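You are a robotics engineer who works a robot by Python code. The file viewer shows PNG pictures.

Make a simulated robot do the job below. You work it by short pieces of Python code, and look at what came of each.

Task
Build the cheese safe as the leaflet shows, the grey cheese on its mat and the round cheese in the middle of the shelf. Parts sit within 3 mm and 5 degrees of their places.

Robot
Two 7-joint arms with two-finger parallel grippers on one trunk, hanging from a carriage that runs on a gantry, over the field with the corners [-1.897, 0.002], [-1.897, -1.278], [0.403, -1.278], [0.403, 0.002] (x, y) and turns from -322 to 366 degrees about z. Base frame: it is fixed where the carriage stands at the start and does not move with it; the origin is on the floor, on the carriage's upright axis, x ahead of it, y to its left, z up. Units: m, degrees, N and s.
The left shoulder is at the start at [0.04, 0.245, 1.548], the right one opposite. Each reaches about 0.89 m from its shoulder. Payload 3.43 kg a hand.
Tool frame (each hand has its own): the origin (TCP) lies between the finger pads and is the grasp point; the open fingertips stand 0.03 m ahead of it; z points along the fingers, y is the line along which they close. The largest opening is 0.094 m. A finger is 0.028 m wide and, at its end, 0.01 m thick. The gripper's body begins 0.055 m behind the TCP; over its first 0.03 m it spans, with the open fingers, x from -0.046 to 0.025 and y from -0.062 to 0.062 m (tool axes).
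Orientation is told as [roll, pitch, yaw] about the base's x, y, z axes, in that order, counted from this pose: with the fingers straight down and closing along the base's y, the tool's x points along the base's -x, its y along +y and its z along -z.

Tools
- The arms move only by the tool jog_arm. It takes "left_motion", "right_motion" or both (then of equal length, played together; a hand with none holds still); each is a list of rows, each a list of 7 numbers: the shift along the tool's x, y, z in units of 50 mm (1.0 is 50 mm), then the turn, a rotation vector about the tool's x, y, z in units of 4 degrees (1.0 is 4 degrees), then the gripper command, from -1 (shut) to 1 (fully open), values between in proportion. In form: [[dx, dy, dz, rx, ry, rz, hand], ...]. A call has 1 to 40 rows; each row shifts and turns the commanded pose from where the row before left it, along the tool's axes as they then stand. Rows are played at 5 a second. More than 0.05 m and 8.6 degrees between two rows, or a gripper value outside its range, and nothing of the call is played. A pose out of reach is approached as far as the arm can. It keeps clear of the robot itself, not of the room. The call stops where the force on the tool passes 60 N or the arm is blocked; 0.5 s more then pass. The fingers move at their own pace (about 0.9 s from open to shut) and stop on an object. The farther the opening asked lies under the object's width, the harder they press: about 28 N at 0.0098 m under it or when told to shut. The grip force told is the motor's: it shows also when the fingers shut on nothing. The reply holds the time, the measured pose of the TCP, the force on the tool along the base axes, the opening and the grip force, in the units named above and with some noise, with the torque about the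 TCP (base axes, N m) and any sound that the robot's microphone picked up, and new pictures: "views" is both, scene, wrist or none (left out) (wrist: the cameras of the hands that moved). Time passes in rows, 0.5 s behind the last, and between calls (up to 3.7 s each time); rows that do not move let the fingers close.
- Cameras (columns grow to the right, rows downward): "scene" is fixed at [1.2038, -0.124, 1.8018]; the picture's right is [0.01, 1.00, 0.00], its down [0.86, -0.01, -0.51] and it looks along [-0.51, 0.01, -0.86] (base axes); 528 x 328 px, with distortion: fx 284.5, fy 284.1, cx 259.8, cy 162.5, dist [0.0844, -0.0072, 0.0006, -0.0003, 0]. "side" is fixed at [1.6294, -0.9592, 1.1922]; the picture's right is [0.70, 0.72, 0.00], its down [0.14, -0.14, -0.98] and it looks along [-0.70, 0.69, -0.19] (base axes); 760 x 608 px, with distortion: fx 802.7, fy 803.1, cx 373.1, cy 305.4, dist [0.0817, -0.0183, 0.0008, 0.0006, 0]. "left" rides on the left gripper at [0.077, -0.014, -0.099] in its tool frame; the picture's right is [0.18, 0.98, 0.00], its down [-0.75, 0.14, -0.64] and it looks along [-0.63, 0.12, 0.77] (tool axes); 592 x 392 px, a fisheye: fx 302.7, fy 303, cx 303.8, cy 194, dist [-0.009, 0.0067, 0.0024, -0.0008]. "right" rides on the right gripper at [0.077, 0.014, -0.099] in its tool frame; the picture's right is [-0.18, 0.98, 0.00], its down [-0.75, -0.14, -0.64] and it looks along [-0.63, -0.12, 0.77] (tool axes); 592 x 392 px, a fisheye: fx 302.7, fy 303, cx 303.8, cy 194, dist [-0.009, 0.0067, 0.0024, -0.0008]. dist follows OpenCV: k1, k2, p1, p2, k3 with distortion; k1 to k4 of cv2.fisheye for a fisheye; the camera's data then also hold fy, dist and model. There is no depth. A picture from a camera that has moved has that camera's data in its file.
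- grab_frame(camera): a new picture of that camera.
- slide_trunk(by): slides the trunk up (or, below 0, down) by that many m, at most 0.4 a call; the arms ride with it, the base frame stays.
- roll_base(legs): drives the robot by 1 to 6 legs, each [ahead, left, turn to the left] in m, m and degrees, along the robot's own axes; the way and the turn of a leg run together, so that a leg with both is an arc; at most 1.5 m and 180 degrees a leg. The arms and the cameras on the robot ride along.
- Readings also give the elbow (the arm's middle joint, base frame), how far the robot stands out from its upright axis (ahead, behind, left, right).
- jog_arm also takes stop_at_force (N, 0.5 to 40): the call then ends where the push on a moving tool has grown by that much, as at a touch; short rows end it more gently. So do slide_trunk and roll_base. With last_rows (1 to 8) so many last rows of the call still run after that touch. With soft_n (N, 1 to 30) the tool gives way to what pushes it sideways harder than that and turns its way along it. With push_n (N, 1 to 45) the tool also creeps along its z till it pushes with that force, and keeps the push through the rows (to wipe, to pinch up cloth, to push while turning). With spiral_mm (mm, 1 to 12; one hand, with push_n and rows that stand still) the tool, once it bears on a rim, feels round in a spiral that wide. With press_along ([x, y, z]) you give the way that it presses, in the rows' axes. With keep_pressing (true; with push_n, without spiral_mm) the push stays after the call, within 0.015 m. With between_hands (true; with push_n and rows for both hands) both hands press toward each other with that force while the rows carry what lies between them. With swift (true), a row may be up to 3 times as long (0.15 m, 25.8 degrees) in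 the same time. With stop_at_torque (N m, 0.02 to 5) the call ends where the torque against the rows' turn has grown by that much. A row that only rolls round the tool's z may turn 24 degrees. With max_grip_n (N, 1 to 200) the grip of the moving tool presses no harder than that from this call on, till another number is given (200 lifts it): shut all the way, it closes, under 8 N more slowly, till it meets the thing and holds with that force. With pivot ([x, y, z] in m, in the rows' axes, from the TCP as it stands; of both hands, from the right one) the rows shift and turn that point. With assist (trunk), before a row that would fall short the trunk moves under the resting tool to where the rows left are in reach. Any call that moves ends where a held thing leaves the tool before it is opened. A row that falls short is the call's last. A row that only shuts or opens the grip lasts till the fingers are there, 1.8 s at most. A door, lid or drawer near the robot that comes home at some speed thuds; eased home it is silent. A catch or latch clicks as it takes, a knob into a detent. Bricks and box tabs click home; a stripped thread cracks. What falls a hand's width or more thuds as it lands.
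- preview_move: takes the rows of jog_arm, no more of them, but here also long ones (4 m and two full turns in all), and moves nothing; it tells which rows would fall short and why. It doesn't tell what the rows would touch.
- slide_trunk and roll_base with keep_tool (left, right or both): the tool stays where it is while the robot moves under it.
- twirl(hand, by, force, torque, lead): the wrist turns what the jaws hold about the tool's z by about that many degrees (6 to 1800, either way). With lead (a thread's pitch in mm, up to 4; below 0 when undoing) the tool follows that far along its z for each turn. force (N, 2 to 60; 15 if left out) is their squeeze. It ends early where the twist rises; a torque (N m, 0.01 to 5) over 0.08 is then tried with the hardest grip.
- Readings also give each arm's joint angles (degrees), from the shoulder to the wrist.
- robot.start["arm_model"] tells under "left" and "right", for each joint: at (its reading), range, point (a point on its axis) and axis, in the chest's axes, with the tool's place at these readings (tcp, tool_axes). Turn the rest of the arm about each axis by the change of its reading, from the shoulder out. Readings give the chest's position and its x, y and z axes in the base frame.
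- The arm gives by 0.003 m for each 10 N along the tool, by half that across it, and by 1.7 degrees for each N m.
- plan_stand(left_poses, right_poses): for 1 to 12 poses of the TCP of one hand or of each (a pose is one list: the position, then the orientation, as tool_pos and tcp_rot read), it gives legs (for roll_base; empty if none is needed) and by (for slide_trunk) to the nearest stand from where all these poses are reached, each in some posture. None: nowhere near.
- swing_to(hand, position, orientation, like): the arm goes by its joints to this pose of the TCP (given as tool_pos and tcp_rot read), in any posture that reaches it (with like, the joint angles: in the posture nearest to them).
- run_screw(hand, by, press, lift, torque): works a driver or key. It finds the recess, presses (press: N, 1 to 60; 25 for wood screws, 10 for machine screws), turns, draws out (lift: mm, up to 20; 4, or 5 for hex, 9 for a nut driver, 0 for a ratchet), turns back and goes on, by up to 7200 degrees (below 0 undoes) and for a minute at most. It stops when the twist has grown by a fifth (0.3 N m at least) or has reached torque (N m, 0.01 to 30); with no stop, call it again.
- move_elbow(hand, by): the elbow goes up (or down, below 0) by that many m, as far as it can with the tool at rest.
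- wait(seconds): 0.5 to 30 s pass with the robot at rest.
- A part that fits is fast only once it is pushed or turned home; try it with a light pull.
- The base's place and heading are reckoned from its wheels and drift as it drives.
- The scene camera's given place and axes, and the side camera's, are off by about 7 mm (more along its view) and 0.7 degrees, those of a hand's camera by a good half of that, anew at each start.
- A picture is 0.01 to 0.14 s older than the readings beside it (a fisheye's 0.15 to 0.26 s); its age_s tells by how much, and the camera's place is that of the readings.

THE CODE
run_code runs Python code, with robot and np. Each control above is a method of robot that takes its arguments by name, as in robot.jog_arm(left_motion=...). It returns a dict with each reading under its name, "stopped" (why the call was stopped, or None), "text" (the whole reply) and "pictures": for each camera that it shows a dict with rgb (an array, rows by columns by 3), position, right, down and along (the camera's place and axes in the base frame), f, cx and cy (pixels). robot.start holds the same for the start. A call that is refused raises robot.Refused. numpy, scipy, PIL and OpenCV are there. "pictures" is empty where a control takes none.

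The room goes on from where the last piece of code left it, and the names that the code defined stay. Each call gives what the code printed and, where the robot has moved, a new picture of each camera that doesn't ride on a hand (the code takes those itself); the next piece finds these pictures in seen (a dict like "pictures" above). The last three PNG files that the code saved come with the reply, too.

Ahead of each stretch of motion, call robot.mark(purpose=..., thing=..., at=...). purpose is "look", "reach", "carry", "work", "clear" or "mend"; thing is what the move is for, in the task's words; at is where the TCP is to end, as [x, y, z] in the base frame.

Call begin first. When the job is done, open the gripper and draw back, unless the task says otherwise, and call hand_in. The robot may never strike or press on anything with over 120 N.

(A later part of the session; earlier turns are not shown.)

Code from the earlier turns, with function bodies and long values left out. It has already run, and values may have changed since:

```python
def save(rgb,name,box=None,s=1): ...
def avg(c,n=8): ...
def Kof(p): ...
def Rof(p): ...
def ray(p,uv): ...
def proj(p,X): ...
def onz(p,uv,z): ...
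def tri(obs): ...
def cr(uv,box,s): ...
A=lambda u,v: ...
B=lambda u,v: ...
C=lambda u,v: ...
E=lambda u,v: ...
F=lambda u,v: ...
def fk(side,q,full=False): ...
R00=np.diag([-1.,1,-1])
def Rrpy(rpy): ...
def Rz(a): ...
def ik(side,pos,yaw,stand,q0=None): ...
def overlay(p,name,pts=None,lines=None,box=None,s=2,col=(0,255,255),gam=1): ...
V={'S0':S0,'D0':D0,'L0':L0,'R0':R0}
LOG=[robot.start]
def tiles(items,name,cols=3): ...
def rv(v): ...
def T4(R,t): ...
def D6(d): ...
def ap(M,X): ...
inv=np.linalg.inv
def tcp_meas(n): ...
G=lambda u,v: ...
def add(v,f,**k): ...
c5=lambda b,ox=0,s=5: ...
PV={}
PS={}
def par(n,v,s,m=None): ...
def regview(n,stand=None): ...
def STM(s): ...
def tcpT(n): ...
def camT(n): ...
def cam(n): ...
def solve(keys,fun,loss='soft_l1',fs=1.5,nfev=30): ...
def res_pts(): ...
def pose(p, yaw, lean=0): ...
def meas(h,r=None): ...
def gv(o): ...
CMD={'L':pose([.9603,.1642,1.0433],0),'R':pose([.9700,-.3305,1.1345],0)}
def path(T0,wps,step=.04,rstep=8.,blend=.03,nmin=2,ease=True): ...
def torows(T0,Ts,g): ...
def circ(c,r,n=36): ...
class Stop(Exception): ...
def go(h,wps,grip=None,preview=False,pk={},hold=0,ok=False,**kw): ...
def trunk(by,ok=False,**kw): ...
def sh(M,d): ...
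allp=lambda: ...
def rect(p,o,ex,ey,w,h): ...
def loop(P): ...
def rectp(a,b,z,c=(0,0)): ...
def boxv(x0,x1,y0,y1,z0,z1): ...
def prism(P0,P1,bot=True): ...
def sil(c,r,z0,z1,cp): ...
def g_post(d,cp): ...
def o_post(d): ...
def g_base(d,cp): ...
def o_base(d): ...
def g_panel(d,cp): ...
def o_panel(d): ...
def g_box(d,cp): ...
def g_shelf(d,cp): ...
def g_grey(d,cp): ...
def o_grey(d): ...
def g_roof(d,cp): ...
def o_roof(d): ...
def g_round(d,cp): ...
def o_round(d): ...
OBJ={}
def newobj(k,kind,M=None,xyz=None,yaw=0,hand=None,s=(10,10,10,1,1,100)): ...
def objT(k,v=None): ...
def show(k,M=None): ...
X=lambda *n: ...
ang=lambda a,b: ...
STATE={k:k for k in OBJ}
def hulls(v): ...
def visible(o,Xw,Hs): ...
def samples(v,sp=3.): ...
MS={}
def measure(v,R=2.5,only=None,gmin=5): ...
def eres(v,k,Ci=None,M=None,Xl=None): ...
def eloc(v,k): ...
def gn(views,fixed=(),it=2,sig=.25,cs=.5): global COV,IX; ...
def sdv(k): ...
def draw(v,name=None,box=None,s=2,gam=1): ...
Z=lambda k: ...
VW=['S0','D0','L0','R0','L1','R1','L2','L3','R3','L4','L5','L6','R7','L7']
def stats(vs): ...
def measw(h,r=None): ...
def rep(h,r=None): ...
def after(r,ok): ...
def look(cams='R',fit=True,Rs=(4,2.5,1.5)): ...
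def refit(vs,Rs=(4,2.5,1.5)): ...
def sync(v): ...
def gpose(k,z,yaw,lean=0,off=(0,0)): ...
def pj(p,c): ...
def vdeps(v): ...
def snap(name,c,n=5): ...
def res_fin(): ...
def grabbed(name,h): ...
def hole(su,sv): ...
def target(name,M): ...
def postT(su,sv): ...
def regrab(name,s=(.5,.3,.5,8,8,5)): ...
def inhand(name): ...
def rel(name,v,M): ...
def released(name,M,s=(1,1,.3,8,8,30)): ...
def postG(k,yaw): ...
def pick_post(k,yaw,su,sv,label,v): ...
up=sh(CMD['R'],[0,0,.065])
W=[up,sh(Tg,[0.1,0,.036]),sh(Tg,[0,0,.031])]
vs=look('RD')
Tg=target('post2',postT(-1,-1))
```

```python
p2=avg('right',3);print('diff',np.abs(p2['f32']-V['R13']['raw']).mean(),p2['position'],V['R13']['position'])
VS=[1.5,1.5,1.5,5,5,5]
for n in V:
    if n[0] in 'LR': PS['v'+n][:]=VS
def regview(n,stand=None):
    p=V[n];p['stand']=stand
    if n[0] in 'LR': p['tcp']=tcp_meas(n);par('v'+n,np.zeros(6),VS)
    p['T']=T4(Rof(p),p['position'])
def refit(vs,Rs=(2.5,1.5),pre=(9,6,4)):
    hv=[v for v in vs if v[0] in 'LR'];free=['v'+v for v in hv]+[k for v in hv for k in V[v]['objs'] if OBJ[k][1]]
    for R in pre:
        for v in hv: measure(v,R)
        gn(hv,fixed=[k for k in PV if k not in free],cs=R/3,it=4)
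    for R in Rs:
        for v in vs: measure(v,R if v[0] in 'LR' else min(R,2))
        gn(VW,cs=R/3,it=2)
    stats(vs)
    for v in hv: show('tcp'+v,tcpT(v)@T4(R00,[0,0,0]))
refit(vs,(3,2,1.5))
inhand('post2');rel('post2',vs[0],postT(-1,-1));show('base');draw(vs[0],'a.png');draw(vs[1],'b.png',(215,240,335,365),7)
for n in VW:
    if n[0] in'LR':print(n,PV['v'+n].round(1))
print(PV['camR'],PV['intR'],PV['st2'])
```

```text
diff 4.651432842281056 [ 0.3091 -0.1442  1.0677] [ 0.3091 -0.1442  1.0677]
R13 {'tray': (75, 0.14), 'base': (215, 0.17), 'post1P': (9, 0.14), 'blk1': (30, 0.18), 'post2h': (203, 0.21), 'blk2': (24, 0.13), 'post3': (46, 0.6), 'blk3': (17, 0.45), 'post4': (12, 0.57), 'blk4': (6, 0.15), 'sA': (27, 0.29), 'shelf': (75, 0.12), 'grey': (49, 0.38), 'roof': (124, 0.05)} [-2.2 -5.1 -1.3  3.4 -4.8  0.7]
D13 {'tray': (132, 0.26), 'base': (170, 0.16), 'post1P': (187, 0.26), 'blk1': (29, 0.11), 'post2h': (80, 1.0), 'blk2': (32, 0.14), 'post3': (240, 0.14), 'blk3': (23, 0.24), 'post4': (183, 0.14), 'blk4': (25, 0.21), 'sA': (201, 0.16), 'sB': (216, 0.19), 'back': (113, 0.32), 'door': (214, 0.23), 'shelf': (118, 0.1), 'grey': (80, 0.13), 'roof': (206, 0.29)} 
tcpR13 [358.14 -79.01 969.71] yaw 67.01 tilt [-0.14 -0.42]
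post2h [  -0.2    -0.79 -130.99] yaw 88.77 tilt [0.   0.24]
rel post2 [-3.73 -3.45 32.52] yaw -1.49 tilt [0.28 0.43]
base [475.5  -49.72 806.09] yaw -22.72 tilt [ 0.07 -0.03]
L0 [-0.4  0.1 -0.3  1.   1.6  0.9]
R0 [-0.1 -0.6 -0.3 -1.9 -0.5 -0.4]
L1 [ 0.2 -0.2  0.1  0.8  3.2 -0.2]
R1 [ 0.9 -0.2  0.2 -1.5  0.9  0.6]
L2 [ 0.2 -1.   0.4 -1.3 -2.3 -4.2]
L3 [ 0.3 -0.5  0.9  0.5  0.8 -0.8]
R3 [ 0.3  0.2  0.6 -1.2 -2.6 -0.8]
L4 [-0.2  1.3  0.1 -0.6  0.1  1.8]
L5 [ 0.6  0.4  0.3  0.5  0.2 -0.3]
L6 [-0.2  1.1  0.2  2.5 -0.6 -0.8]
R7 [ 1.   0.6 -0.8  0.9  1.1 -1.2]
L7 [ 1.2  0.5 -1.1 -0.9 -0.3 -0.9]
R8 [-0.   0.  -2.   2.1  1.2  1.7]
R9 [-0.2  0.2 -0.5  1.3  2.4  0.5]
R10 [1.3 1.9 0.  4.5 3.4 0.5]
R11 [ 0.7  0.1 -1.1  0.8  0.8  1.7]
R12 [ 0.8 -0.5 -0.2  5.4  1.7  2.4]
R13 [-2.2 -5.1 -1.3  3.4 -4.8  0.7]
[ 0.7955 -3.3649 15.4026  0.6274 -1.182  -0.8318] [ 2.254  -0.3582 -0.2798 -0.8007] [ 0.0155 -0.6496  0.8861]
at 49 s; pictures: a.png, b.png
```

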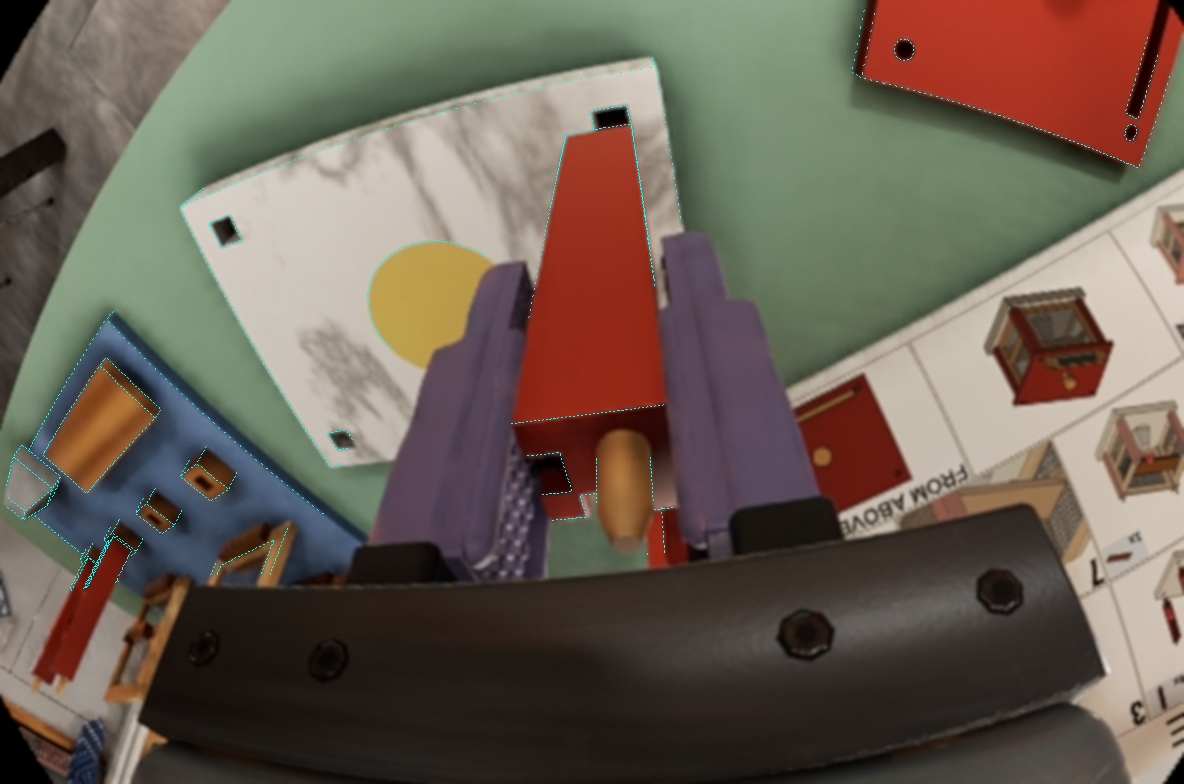

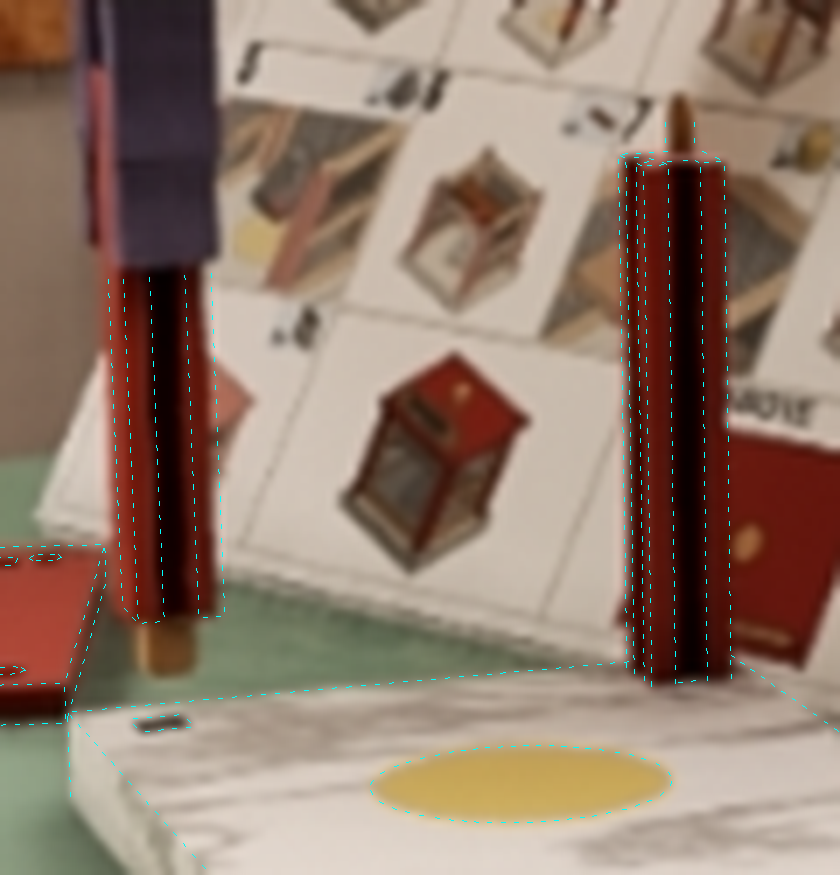

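```python
VW.remove('D13');PS['vR13'][:]=[8,8,8,15,15,15];PS['vR10'][:]=[3,3,3,8,8,8];MS['D10'].pop('post1hh')
vs=look('RD',Rs=(3,2,1.5));inhand('post2');rel('post2',vs[0],postT(-1,-1));show('base');draw(vs[1],'b.png',(215,240,335,365),7)
```

```text
R14 {'tray': (75, 0.12), 'base': (215, 0.16), 'post1P': (9, 0.15), 'blk1': (30, 0.16), 'post2h': (202, 0.2), 'blk2': (24, 0.13), 'post3': (48, 0.66), 'blk3': (17, 0.36), 'post4': (13, 0.81), 'blk4': (6, 0.16), 'sA': (28, 0.29), 'shelf': (75, 0.12), 'grey': (49, 0.34), 'roof': (124, 0.05)} [-2.  -4.8 -1.4  4.1 -4.5  0.7]
D14 {'tray': (132, 0.27), 'base': (170, 0.16), 'post1P': (186, 0.25), 'blk1': (29, 0.11), 'post2h': (80, 1.06), 'blk2': (32, 0.15), 'post3': (240, 0.14), 'blk3': (22, 0.21), 'post4': (183, 0.14), 'blk4': (25, 0.21), 'sA': (200, 0.17), 'sB': (216, 0.19), 'back': (113, 0.32), 'door': (214, 0.23), 'shelf': (118, 0.11), 'grey': (81, 0.13), 'roof': (207, 0.27)} 
tcpR14 [357.99 -79.12 969.81] yaw 67.01 tilt [-0.17 -0.38]
post2h [   0.07   -0.83 -131.31] yaw 88.95 tilt [-0.03  0.22]
rel post2 [-3.67 -3.66 32.47] yaw -1.34 tilt [0.31 0.44]
base [475.52 -49.85 805.91] yaw -22.70 tilt [ 0.07 -0.03]
at 49 s; pictures: b.png
```

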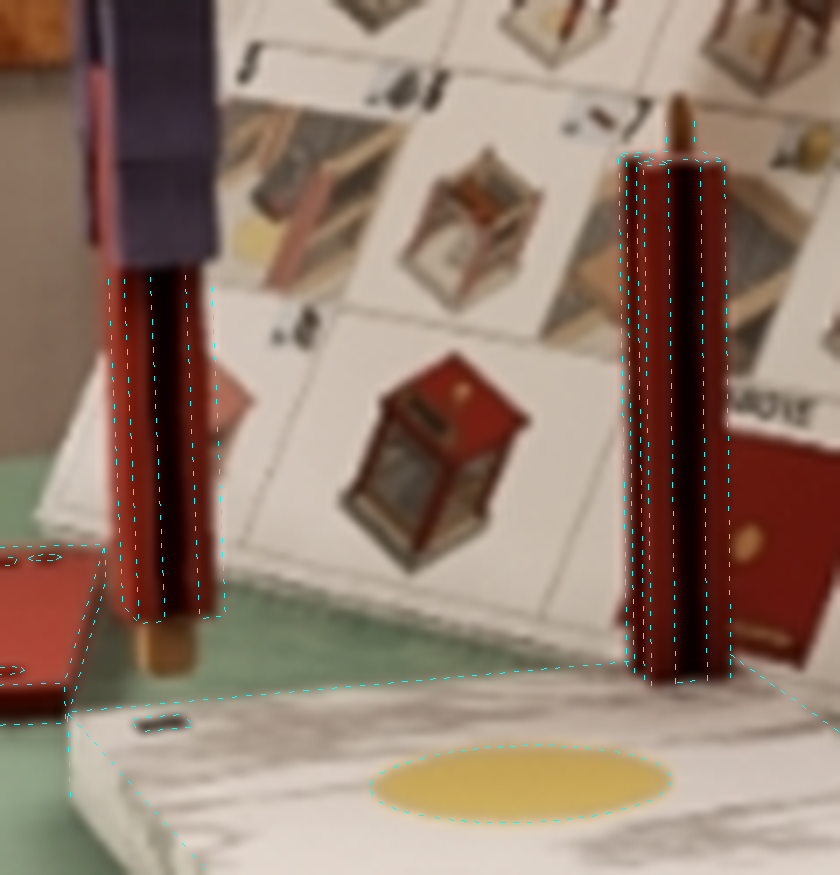

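```python
print(V['R13']['age_s'],V['R14']['age_s'],V['D14']['age_s'])
VW.remove('D14');VW.remove('R14')
def wait(s=.5):
    r=robot.wait(seconds=s);LOG.append(r);return r
wait();rep('R')
vs=look('RD',Rs=(3,2,1.5));inhand('post2');rel('post2',vs[0],postT(-1,-1));show('base');draw(vs[1],'b.png',(215,240,335,365),7);draw(vs[0],'a.png',(240,20,360,140),8)
```

```text
0.222 0.222 0.121
R t 49.8 pos [353.3 -79.2 968.3] rot [0.2, -0.1, 67.0] err [ 1.2 -1.3 -1. ] F [0.2, 0.7, -0.5] Tq [0.01, 0.01, 0.01] open 0.0278 27.8 q [21.0, -10.7, -26.9, 66.4, -56.9, -89.4, 108.7] trunk 0.06 stop None
   > left_mean force: [-0.1, -0.12, -0.63]
   > right_mean force: [-0.01, -0.13, -0.64]
R15 {'tray': (73, 0.1), 'base': (212, 0.13), 'post1P': (11, 0.21), 'blk1': (29, 0.18), 'post2h': (201, 0.24), 'blk2': (24, 0.19), 'post3': (43, 0.72), 'blk3': (18, 0.43), 'post4': (12, 0.63), 'blk4': (6, 0.22), 'sA': (25, 0.16), 'shelf': (74, 0.09), 'grey': (47, 0.28), 'roof': (130, 0.06)} [-0.4 -1.1 -1.2  1.6 -1.1  0.8]
D15 {'tray': (132, 0.27), 'base': (169, 0.15), 'post1P': (187, 0.26), 'blk1': (29, 0.08), 'post2h': (82, 0.14), 'blk2': (32, 0.14), 'post3': (239, 0.14), 'blk3': (22, 0.2), 'post4': (184, 0.15), 'blk4': (25, 0.2), 'sA': (201, 0.17), 'sB': (216, 0.19), 'back': (113, 0.33), 'door': (214, 0.24), 'shelf': (118, 0.11), 'grey': (80, 0.12), 'roof': (206, 0.27)} 
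tcpR15 [353.45 -78.89 969.29] yaw 66.99 tilt [ 0.07 -0.21]
post2h [   0.26   -0.8  -131.6 ] yaw 89.15 tilt [0.04 0.2 ]
rel post2 [ 0.85 -1.54 31.54] yaw -1.17 tilt [0.14 0.13]
base [475.46 -49.61 806.  ] yaw -22.70 tilt [ 0.08 -0.04]
at 50 s; pictures: scene, side, b.png, a.png
```

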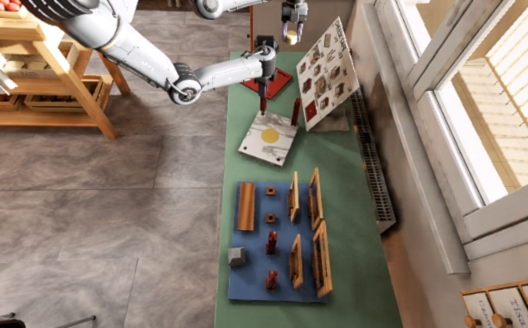

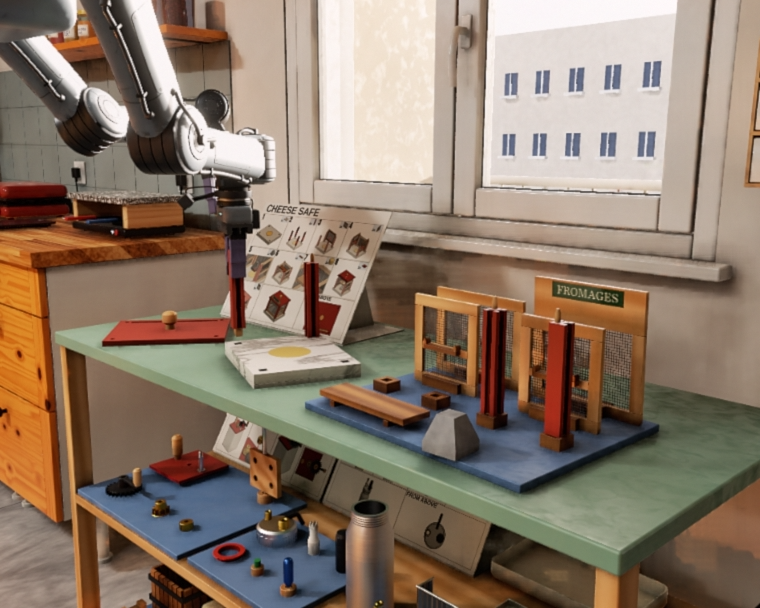

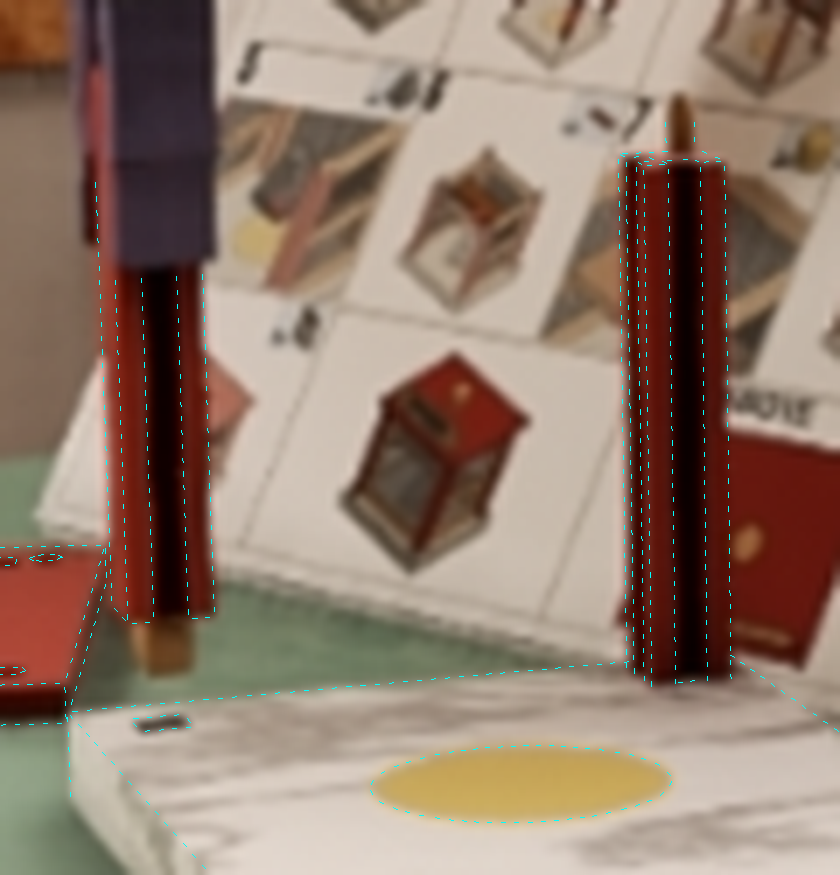

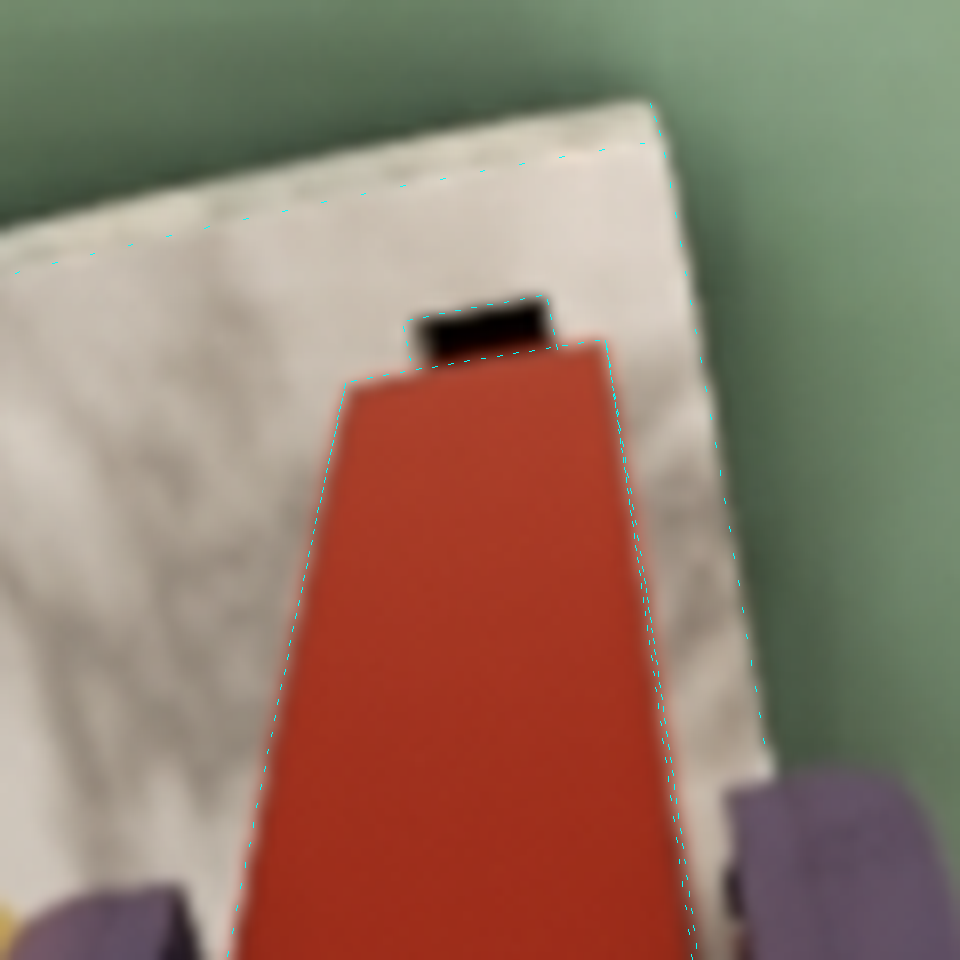

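```python
def square(M):  # snap in-hand yaw to the jaws' plane
    Q=T4(R00,[0,0,0])@M;y=np.degrees(np.arctan2(Q[1,0],Q[0,0]));return M@T4(Rz(round(y/90)*90-y),[0,0,0])
def target(name,M,sq=True):
    H=objT(STATE[name]);return M@inv(square(H) if sq else H)
def seat_post(k,su,sv,v):
    sync(v);Tg=target(k,postT(su,sv))
    go('R',[sh(Tg,[0,0,.022]),sh(Tg,[0,0,-.003])],pk=dict(step=.005,blend=.003),stop_at_force=6,ok=True)
    d=(measw('R')[:3,3]-Tg[:3,3])*1000;print('to target',d);return d
d=seat_post('post2',-1,-1,vs[0])
```

```text
R t 52.3 pos [353.7 -80.3 936.8] rot [0.2, -0.1, 67.5] err [-0.3  0.2  2. ] F [0.5, 0.1, 0.4] Tq [-0.04, -0.01, 0.03] open 0.0278 28.1 q [23.1, -7.9, -33.4, 61.5, -51.5, -81.8, 107.5] trunk 0.059 stop stopped in row 9 (right hand): the force on the tool changed by as much as was asked; the commanded pose now lies on the row's line, as far along as the tool got
   > stopped in row 9 (right hand): the force on the tool changed by as much as was asked; the commanded pose now lies on the row's line, as far along as the tool got
to target [-0.2729  0.1564 -0.9526]
at 52 s; pictures: scene, side
```

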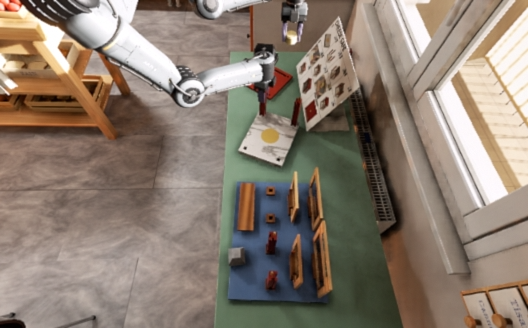

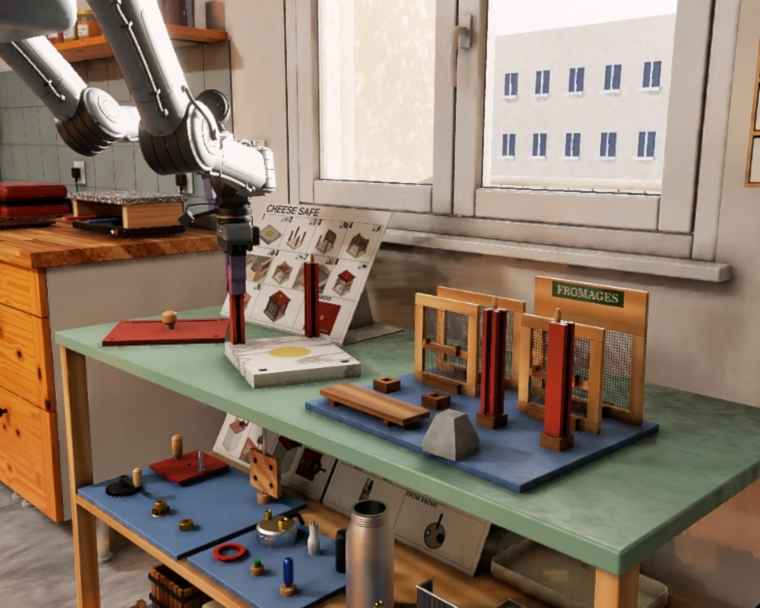

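```python
def safe(h,W,grip=None,**kw):
    pk=kw.get('pk',{})
    if 'every row' not in go(h,W,grip,pk=pk,preview=True)['text']: raise Stop('preview')
    return go(h,W,grip,**kw)
def letgo(h,label,o):
    robot.mark(purpose='clear',thing=label,at=list(CMD[h][:3,3]+[0,0,.09]))
    go(h,CMD[h],gv(o),pk=dict(nmin=1))
letgo('R','second post',.052);released('post2',postT(-1,-1))
Gp=postG('post3',87.9)
robot.mark(purpose='reach',thing='third post',at=list(Gp[:3,3]))
safe('R',[sh(CMD['R'],[0,0,.095]),sh(Gp,[0,0,.092]),sh(Gp,[0,0,.012])],pk=dict(step=.042,blend=.03),hold=1)
vs=look('RD');show('post3');print((postG('post3',87.9)[:3,3]-tcpT(vs[0])[:3,3])*1000);rel('post2',vs[0],postT(-1,-1))
draw(vs[0],'a.png')
```

```text
R t 53.1 pos [353.7 -80.4 936.7] rot [0.2, -0.1, 67.5] err [ 0.  -0.1 -0.1] F [0.4, 0.2, -0.5] Tq [0.0, -0.01, 0.02] open 0.0516 0.1 q [23.1, -7.9, -33.5, 61.5, -51.5, -81.8, 107.5] trunk 0.059 stop None
   > left_mean force: [-0.06, 0.22, -0.76]
   > right_mean force: [0.07, -0.09, 0.31]
21 right hand would fall short: row 3, 4 (row 3: joint 5, 7 at its end (1 is at the shoulder); short by 0.007 m and 0.0 degrees; another posture of the arm reaches the last pose; with assist the robot looks for a place from which the rows are in reach)
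Traceback (most recent call last):
  File "code41", line 12, in <module>
    safe('R',[sh(CMD['R'],[0,0,.095]),sh(Gp,[0,0,.092]),sh(Gp,[0,0,.012])],pk=dict(step=.042,blend=.03),hold=1)
    ~~~~^^^^^^^^^^^^^^^^^^^^^^^^^^^^^^^^^^^^^^^^^^^^^^^^^^^^^^^^^^^^^^^^^^^^^^^^^^^^^^^^^^^^^^^^^^^^^^^^^^^^^^^
  File "code41", line 4, in safe
    if 'every row' not in go(h,W,grip,pk=pk,preview=True)['text']: raise Stop('preview')
                                                                   ^^^^^^^^^^^^^^^^^^^^^
Stop: preview
at 53 s; pictures: scene, side
```

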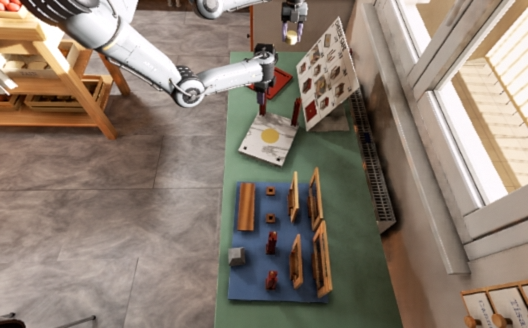

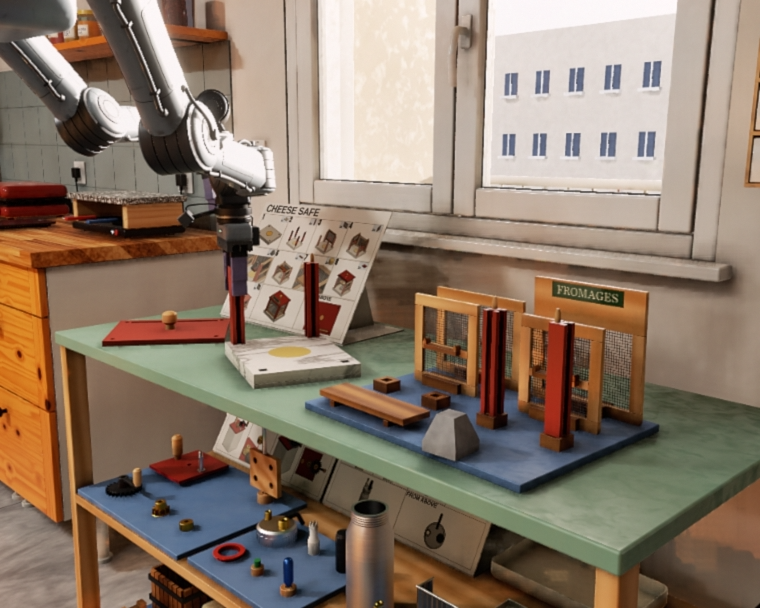

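```python
U=objT('base')[:3,0];Vv=objT('base')[:3,1];ZZ=np.array([0,0,1.])
for W in [[sh(CMD['R'],ZZ*.082),sh(CMD['R'],ZZ*.09+[.08,0,0]),sh(Gp,[0,0,.092]),sh(Gp,[0,0,.012])],
 [sh(CMD['R'],ZZ*.08+Vv*.04),sh(CMD['R'],ZZ*.09+[.1,0.035,0]),sh(Gp,[0,0,.092]),sh(Gp,[0,0,.012])],
 [sh(CMD['R'],ZZ*.08-Vv*.04),sh(Gp,[0,0,.092]),sh(Gp,[0,0,.012])]]:
    go('R',W,pk=dict(step=.04,blend=.02),preview=True)
```

```text
21 right hand would fall short: row 3, 4 (row 3: joint 5, 7 at its end (1 is at the shoulder); short by 0.004 m and 0.0 degrees; another posture of the arm reaches the last pose; with assist the robot looks for a place from which the rows are in reach)
21 every row is in reach
22 right hand would fall short: row 3, 4 (row 3: joint 5, 7 at its end (1 is at the shoulder); short by 0.019 m and 0.0 degrees; another posture of the arm reaches the last pose; with assist the robot looks for a place from which the rows are in reach)
at 53 s; pictures: scene, side
```

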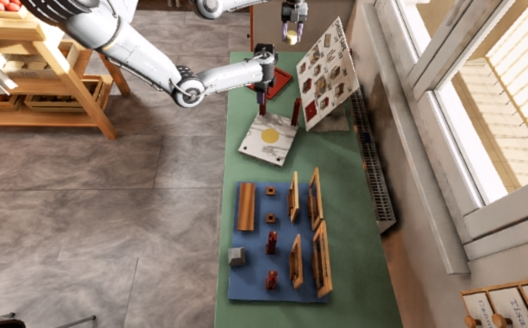

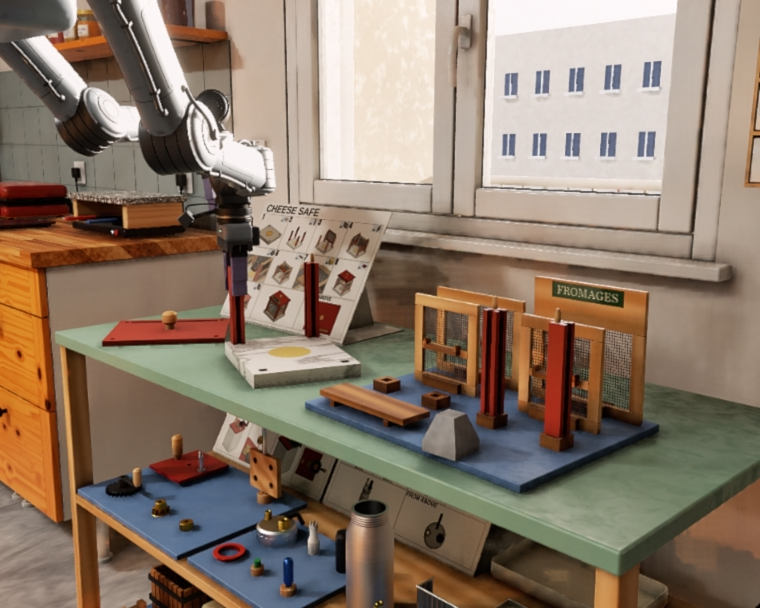

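```python
safe('R',[sh(CMD['R'],ZZ*.08+Vv*.04),sh(CMD['R'],ZZ*.09+[.1,0.035,0]),sh(Gp,[0,0,.092]),sh(Gp,[0,0,.012])],pk=dict(step=.04,blend=.02),hold=1)
vs=look('RD');show('post3');print((postG('post3',87.9)[:3,3]-tcpT(vs[0])[:3,3])*1000);rel('post2',vs[0],postT(-1,-1))
draw(vs[0],'a.png')
```

```text
21 every row is in reach
R t 58.8 pos [956.8 -63.8 952.3] rot [0.2, 0.0, 87.9] err [-0.2  0.3 -0.2] F [0.6, 0.9, 0.6] Tq [0.0, 0.01, -0.03] open 0.0516 0.1 q [58.6, 56.5, -93.5, 54.0, -55.7, 3.2, 91.0] trunk 0.059 stop None
R16 {'tray': (55, 0.14), 'blk1': (50, 0.15), 'blk2': (57, 0.17), 'post3': (317, 0.22), 'blk3': (39, 0.15), 'post4': (238, 0.12), 'blk4': (32, 0.4), 'sA': (196, 0.16), 'sB': (105, 0.22), 'back': (25, 0.09), 'door': (27, 0.14)} [ 0.1  0.9  0.2 -1.2  2.3 -0.7]
D16 {'tray': (132, 0.29), 'base': (157, 0.15), 'post1P': (187, 0.25), 'blk1': (29, 0.12), 'post2P': (139, 0.17), 'blk2': (32, 0.12), 'post3': (196, 0.13), 'blk3': (22, 0.17), 'post4': (185, 0.16), 'blk4': (25, 0.18), 'sA': (159, 0.15), 'sB': (201, 0.19), 'back': (49, 0.28), 'door': (187, 0.17), 'shelf': (118, 0.1), 'grey': (81, 0.12), 'roof': (204, 0.26)} 
tcpR16 [956.2  -63.51 951.69] yaw 88.00 tilt [0.29 0.08]
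post3 [957.69 -63.74 809.59] yaw 87.86 tilt [0.04 0.03]
[  0.87    -0.3223 -11.1014]
rel post2 [ 0.    0.18 -0.06] yaw -0.31 tilt [-0.08  0.07]
at 59 s; pictures: scene, side, a.png
```

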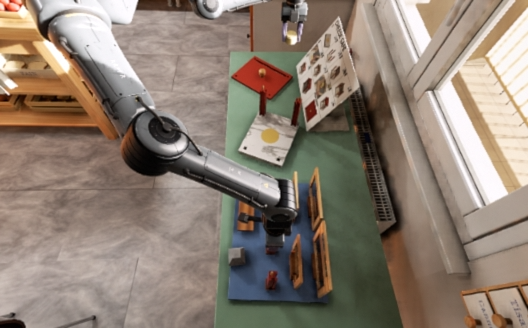

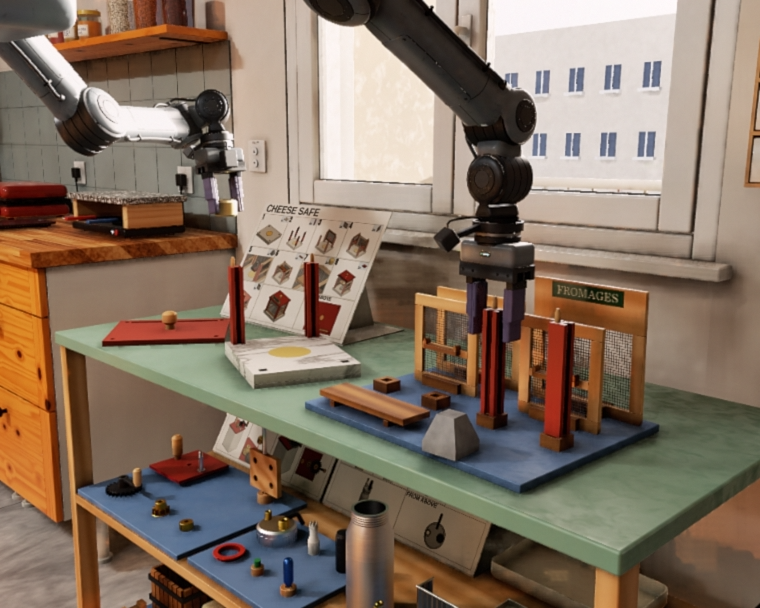

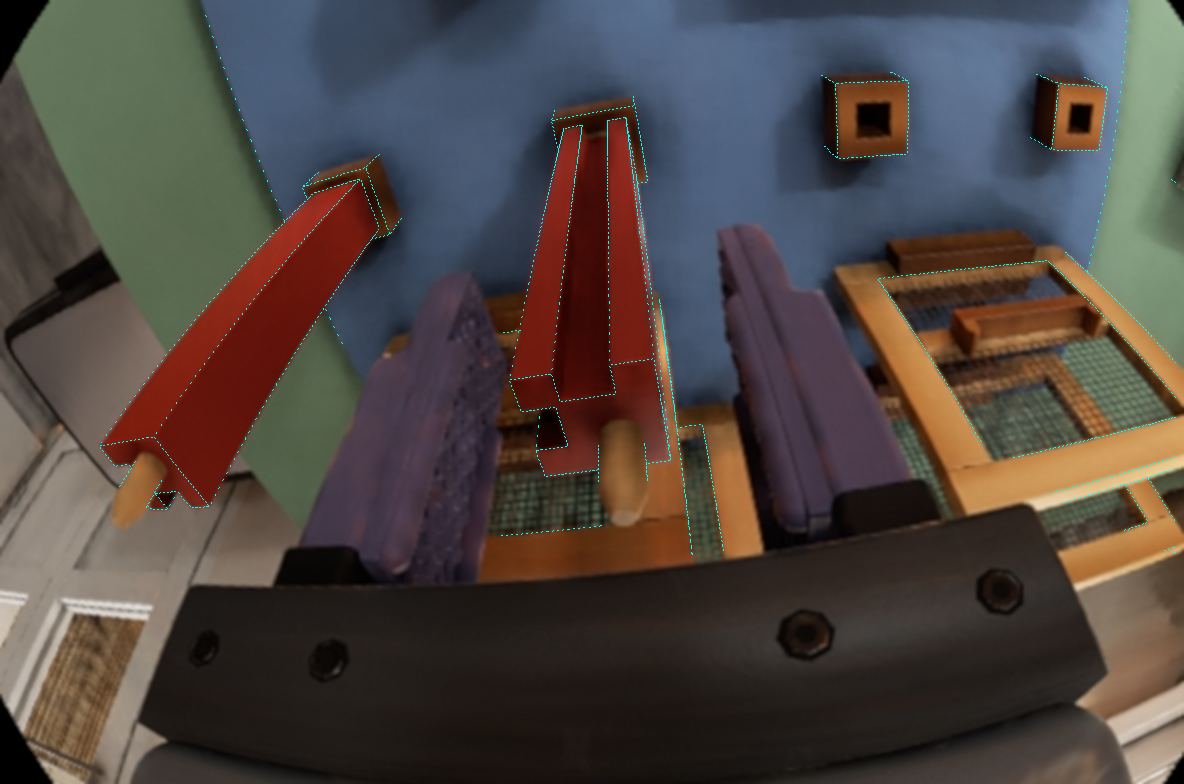

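```python
def pick_post(k,yaw,su,sv,label,v):
    sync(v);Gp=postG(k,yaw)
    go('R',Gp,pk=dict(step=.012));go('R',CMD['R'],-1,pk=dict(nmin=1))
    assert 0.022<LOG[-1]['right_opening']<0.030
    grabbed(k,'R');Tg=target(k,postT(su,sv))
    robot.mark(purpose='carry',thing=label,at=list(Tg[:3,3]))
    safe('R',[sh(CMD['R'],[0,0,.06]),sh(Tg,[0,0,.06]),sh(Tg,[0,0,.03])],pk=dict(step=.036,blend=.025),hold=2)
    vs=look('RD');inhand(k);rel(k,vs[0],postT(su,sv));show('base');draw(vs[0],'a.png');return vs
vs=pick_post('post3',87.9,1,1,'third post',vs[0])
```

```text
R t 59.5 pos [958.6 -62.4 940.3] rot [0.3, -0.1, 87.9] err [ 1.5  1.4 -0.3] F [-0.5, 0.4, 0.1] Tq [-0.01, 0.02, 0.02] open 0.0516 0.1 q [57.6, 54.8, -93.8, 51.0, -54.6, 4.3, 90.1] trunk 0.059 stop None
R t 60.7 pos [958.8 -62.5 940.5] rot [-0.1, -0.1, 88.0] err [ 1.7  1.3 -0.1] F [0.0, 0.4, -0.1] Tq [0.0, 0.02, 0.03] open 0.0278 27.8 q [57.6, 54.9, -93.7, 51.4, -54.5, 3.7, 90.3] trunk 0.059 stop None
   > left_mean force: [0.25, 0.0, -0.77]
   > right_mean force: [-0.14, -0.02, 0.01]
18 every row is in reach
R t 67.9 pos [596.9 -18.1 965. ] rot [0.2, 0.0, -22.4] err [-0.1  0.2 -1.9] F [-0.1, 0.6, 0.7] Tq [-0.03, 0.03, 0.0] open 0.0278 28.2 q [11.6, -1.2, -4.4, 81.9, -6.3, -93.4, 123.2] trunk 0.059 stop None
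   > left_mean force: [0.26, 0.19, -0.78]
   > right_mean force: [-0.1, 0.03, -0.79]
R17 {'tray': (42, 0.24), 'base': (160, 0.1), 'post3h': (275, 0.23), 'sA': (59, 0.47), 'back': (192, 0.16), 'door': (10, 0.36), 'shelf': (21, 0.15)} [-1.3  0.6 -1.6  1.2  1.6  0.5]
D17 {'tray': (132, 0.29), 'base': (157, 0.15), 'post1P': (187, 0.25), 'blk1': (29, 0.1), 'post2P': (138, 0.16), 'blk2': (32, 0.11), 'post3h': (110, 0.29), 'blk3': (34, 0.12), 'post4': (186, 0.15), 'blk4': (26, 0.18), 'sA': (203, 0.16), 'sB': (215, 0.17), 'back': (129, 0.27), 'door': (218, 0.19), 'shelf': (119, 0.1), 'grey': (85, 0.14), 'roof': (204, 0.25)} 
tcpR17 [597.88 -18.32 966.43] yaw -22.41 tilt [ 0.06 -0.17]
post3h [  -0.25    0.02 -131.14] yaw -0.19 tilt [ 0.1  -0.08]
rel post3 [ 0.27  1.36 29.44] yaw 0.10 tilt [ 0.13 -0.21]
base [475.5  -49.55 806.01] yaw -22.70 tilt [ 0.09 -0.04]
at 68 s; pictures: scene, side, a.png
```

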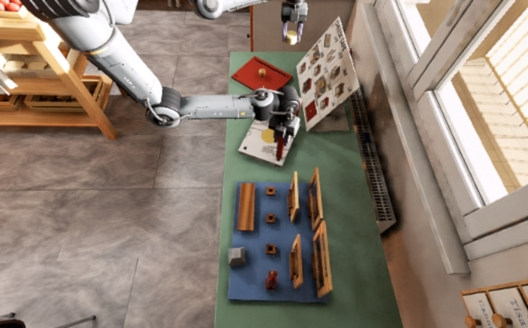

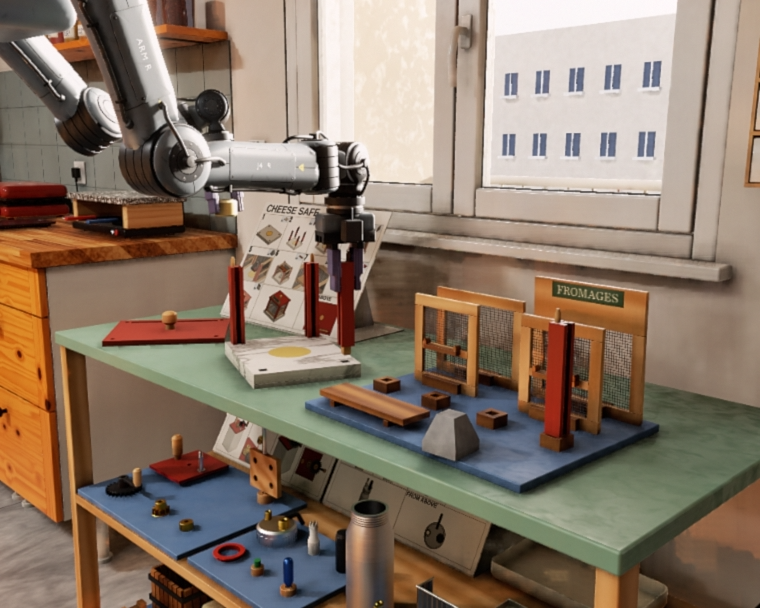

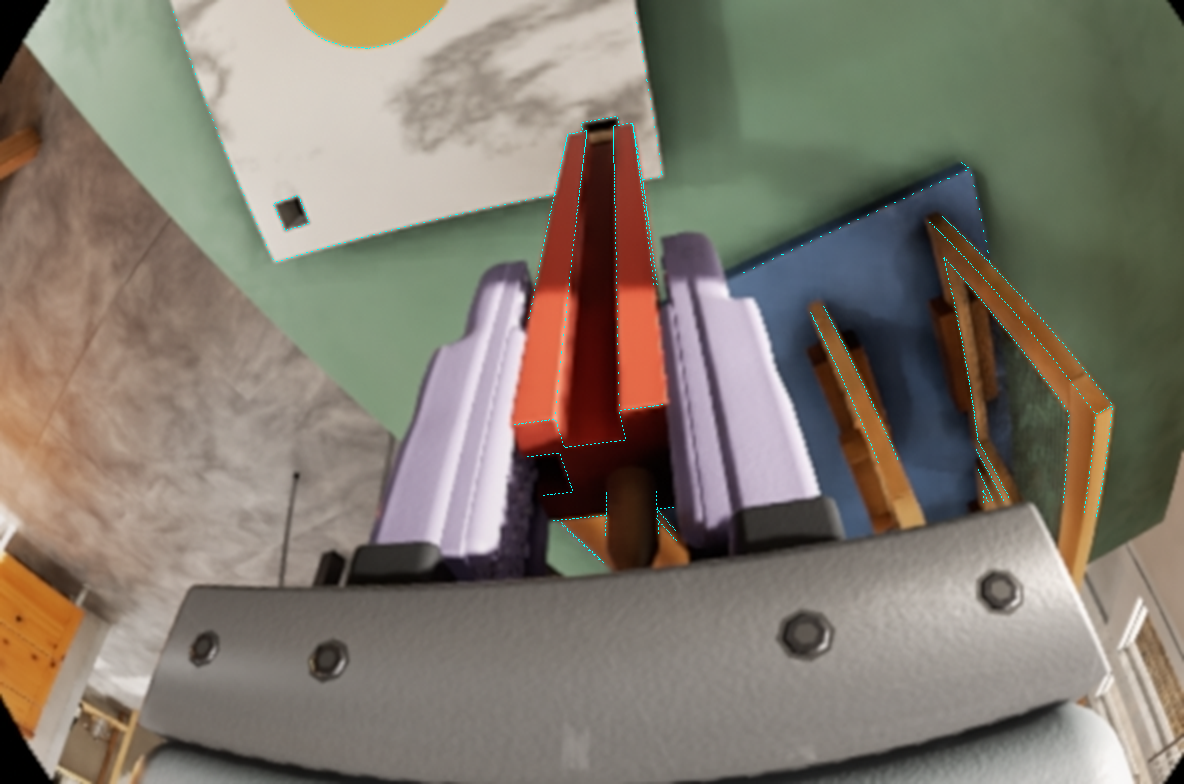

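```python
d=seat_post('post3',1,1,vs[0])
assert d[2]<1.5
letgo('R','third post',.052);released('post3',postT(1,1))
Gp=postG('post4',-2.1)
robot.mark(purpose='reach',thing='fourth post',at=list(Gp[:3,3]))
safe('R',[sh(CMD['R'],[0,0,.097]),sh(Gp,[0,0,.095]),sh(Gp,[0,0,.012])],pk=dict(step=.042,blend=.025),hold=1)
vs=look('RD');show('post4');print((postG('post4',-2.1)[:3,3]-tcpT(vs[0])[:3,3])*1000);rel('post3',vs[0],postT(1,1))
draw(vs[0],'a.png')
```

```text
R t 70.4 pos [596.6 -18.  935.4] rot [0.0, -0.1, -23.0] err [-0.3  0.9  1.4] F [-0.7, 0.3, 0.8] Tq [-0.03, 0.01, 0.02] open 0.0278 27.9 q [12.1, -1.0, -5.1, 76.7, -5.1, -88.9, 123.2] trunk 0.059 stop stopped in row 9 (right hand): the force on the tool changed by as much as was asked; the commanded pose now lies on the row's line, as far along as the tool got
   > stopped in row 9 (right hand): the force on the tool changed by as much as was asked; the commanded pose now lies on the row's line, as far along as the tool got
to target [-0.3248  0.9333 -1.5912]
R t 71.2 pos [596.5 -18.1 935.4] rot [0.0, -0.1, -23.0] err [-0.1 -0.1  0. ] F [0.2, 0.5, -0.4] Tq [0.01, -0.01, -0.03] open 0.0517 0.1 q [12.1, -1.0, -5.1, 76.7, -5.1, -88.9, 123.2] trunk 0.059 stop None
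   > left_mean force: [0.28, -0.2, -0.51]
   > right_mean force: [0.19, -0.09, -0.02]
18 every row is in reach
R t 75.1 pos [1067.6  -67.8  952.4] rot [0.0, 0.1, -2.3] err [-0.1 -0.7 -0.1] F [-0.3, 0.2, -0.1] Tq [0.03, -0.01, -0.02] open 0.0517 0.0 q [29.9, 31.1, 35.7, 34.5, -17.8, -76.0, 63.6] trunk 0.059 stop None
R18 {'tray': (49, 0.36), 'post4': (294, 0.33), 'blk4': (27, 0.31), 'sB': (181, 0.16), 'door': (89, 0.2), 'grey': (102, 0.35)} [-1.5 -0.4 -6.8  3.6  2.3  0.7]
D18 {'tray': (132, 0.27), 'base': (144, 0.17), 'post1P': (186, 0.25), 'blk1': (29, 0.1), 'post2P': (139, 0.15), 'blk2': (32, 0.12), 'post3P': (162, 0.24), 'blk3': (34, 0.13), 'post4': (165, 0.17), 'blk4': (26, 0.18), 'sA': (203, 0.15), 'sB': (169, 0.14), 'back': (129, 0.29), 'door': (140, 0.14), 'shelf': (118, 0.09), 'grey': (86, 0.14), 'roof': (204, 0.25)} 
tcpR18 [1068.89  -68.56  959.29] yaw -2.30 tilt [0.34 0.21]
post4 [1067.39  -68.07  809.22] yaw 177.80 tilt [0.09 0.04]
[ -1.4815   1.285  -19.07  ]
rel post3 [-0.18  0.39  0.28] yaw -0.12 tilt [0.11 0.02]
at 75 s; pictures: scene, side, a.png
```

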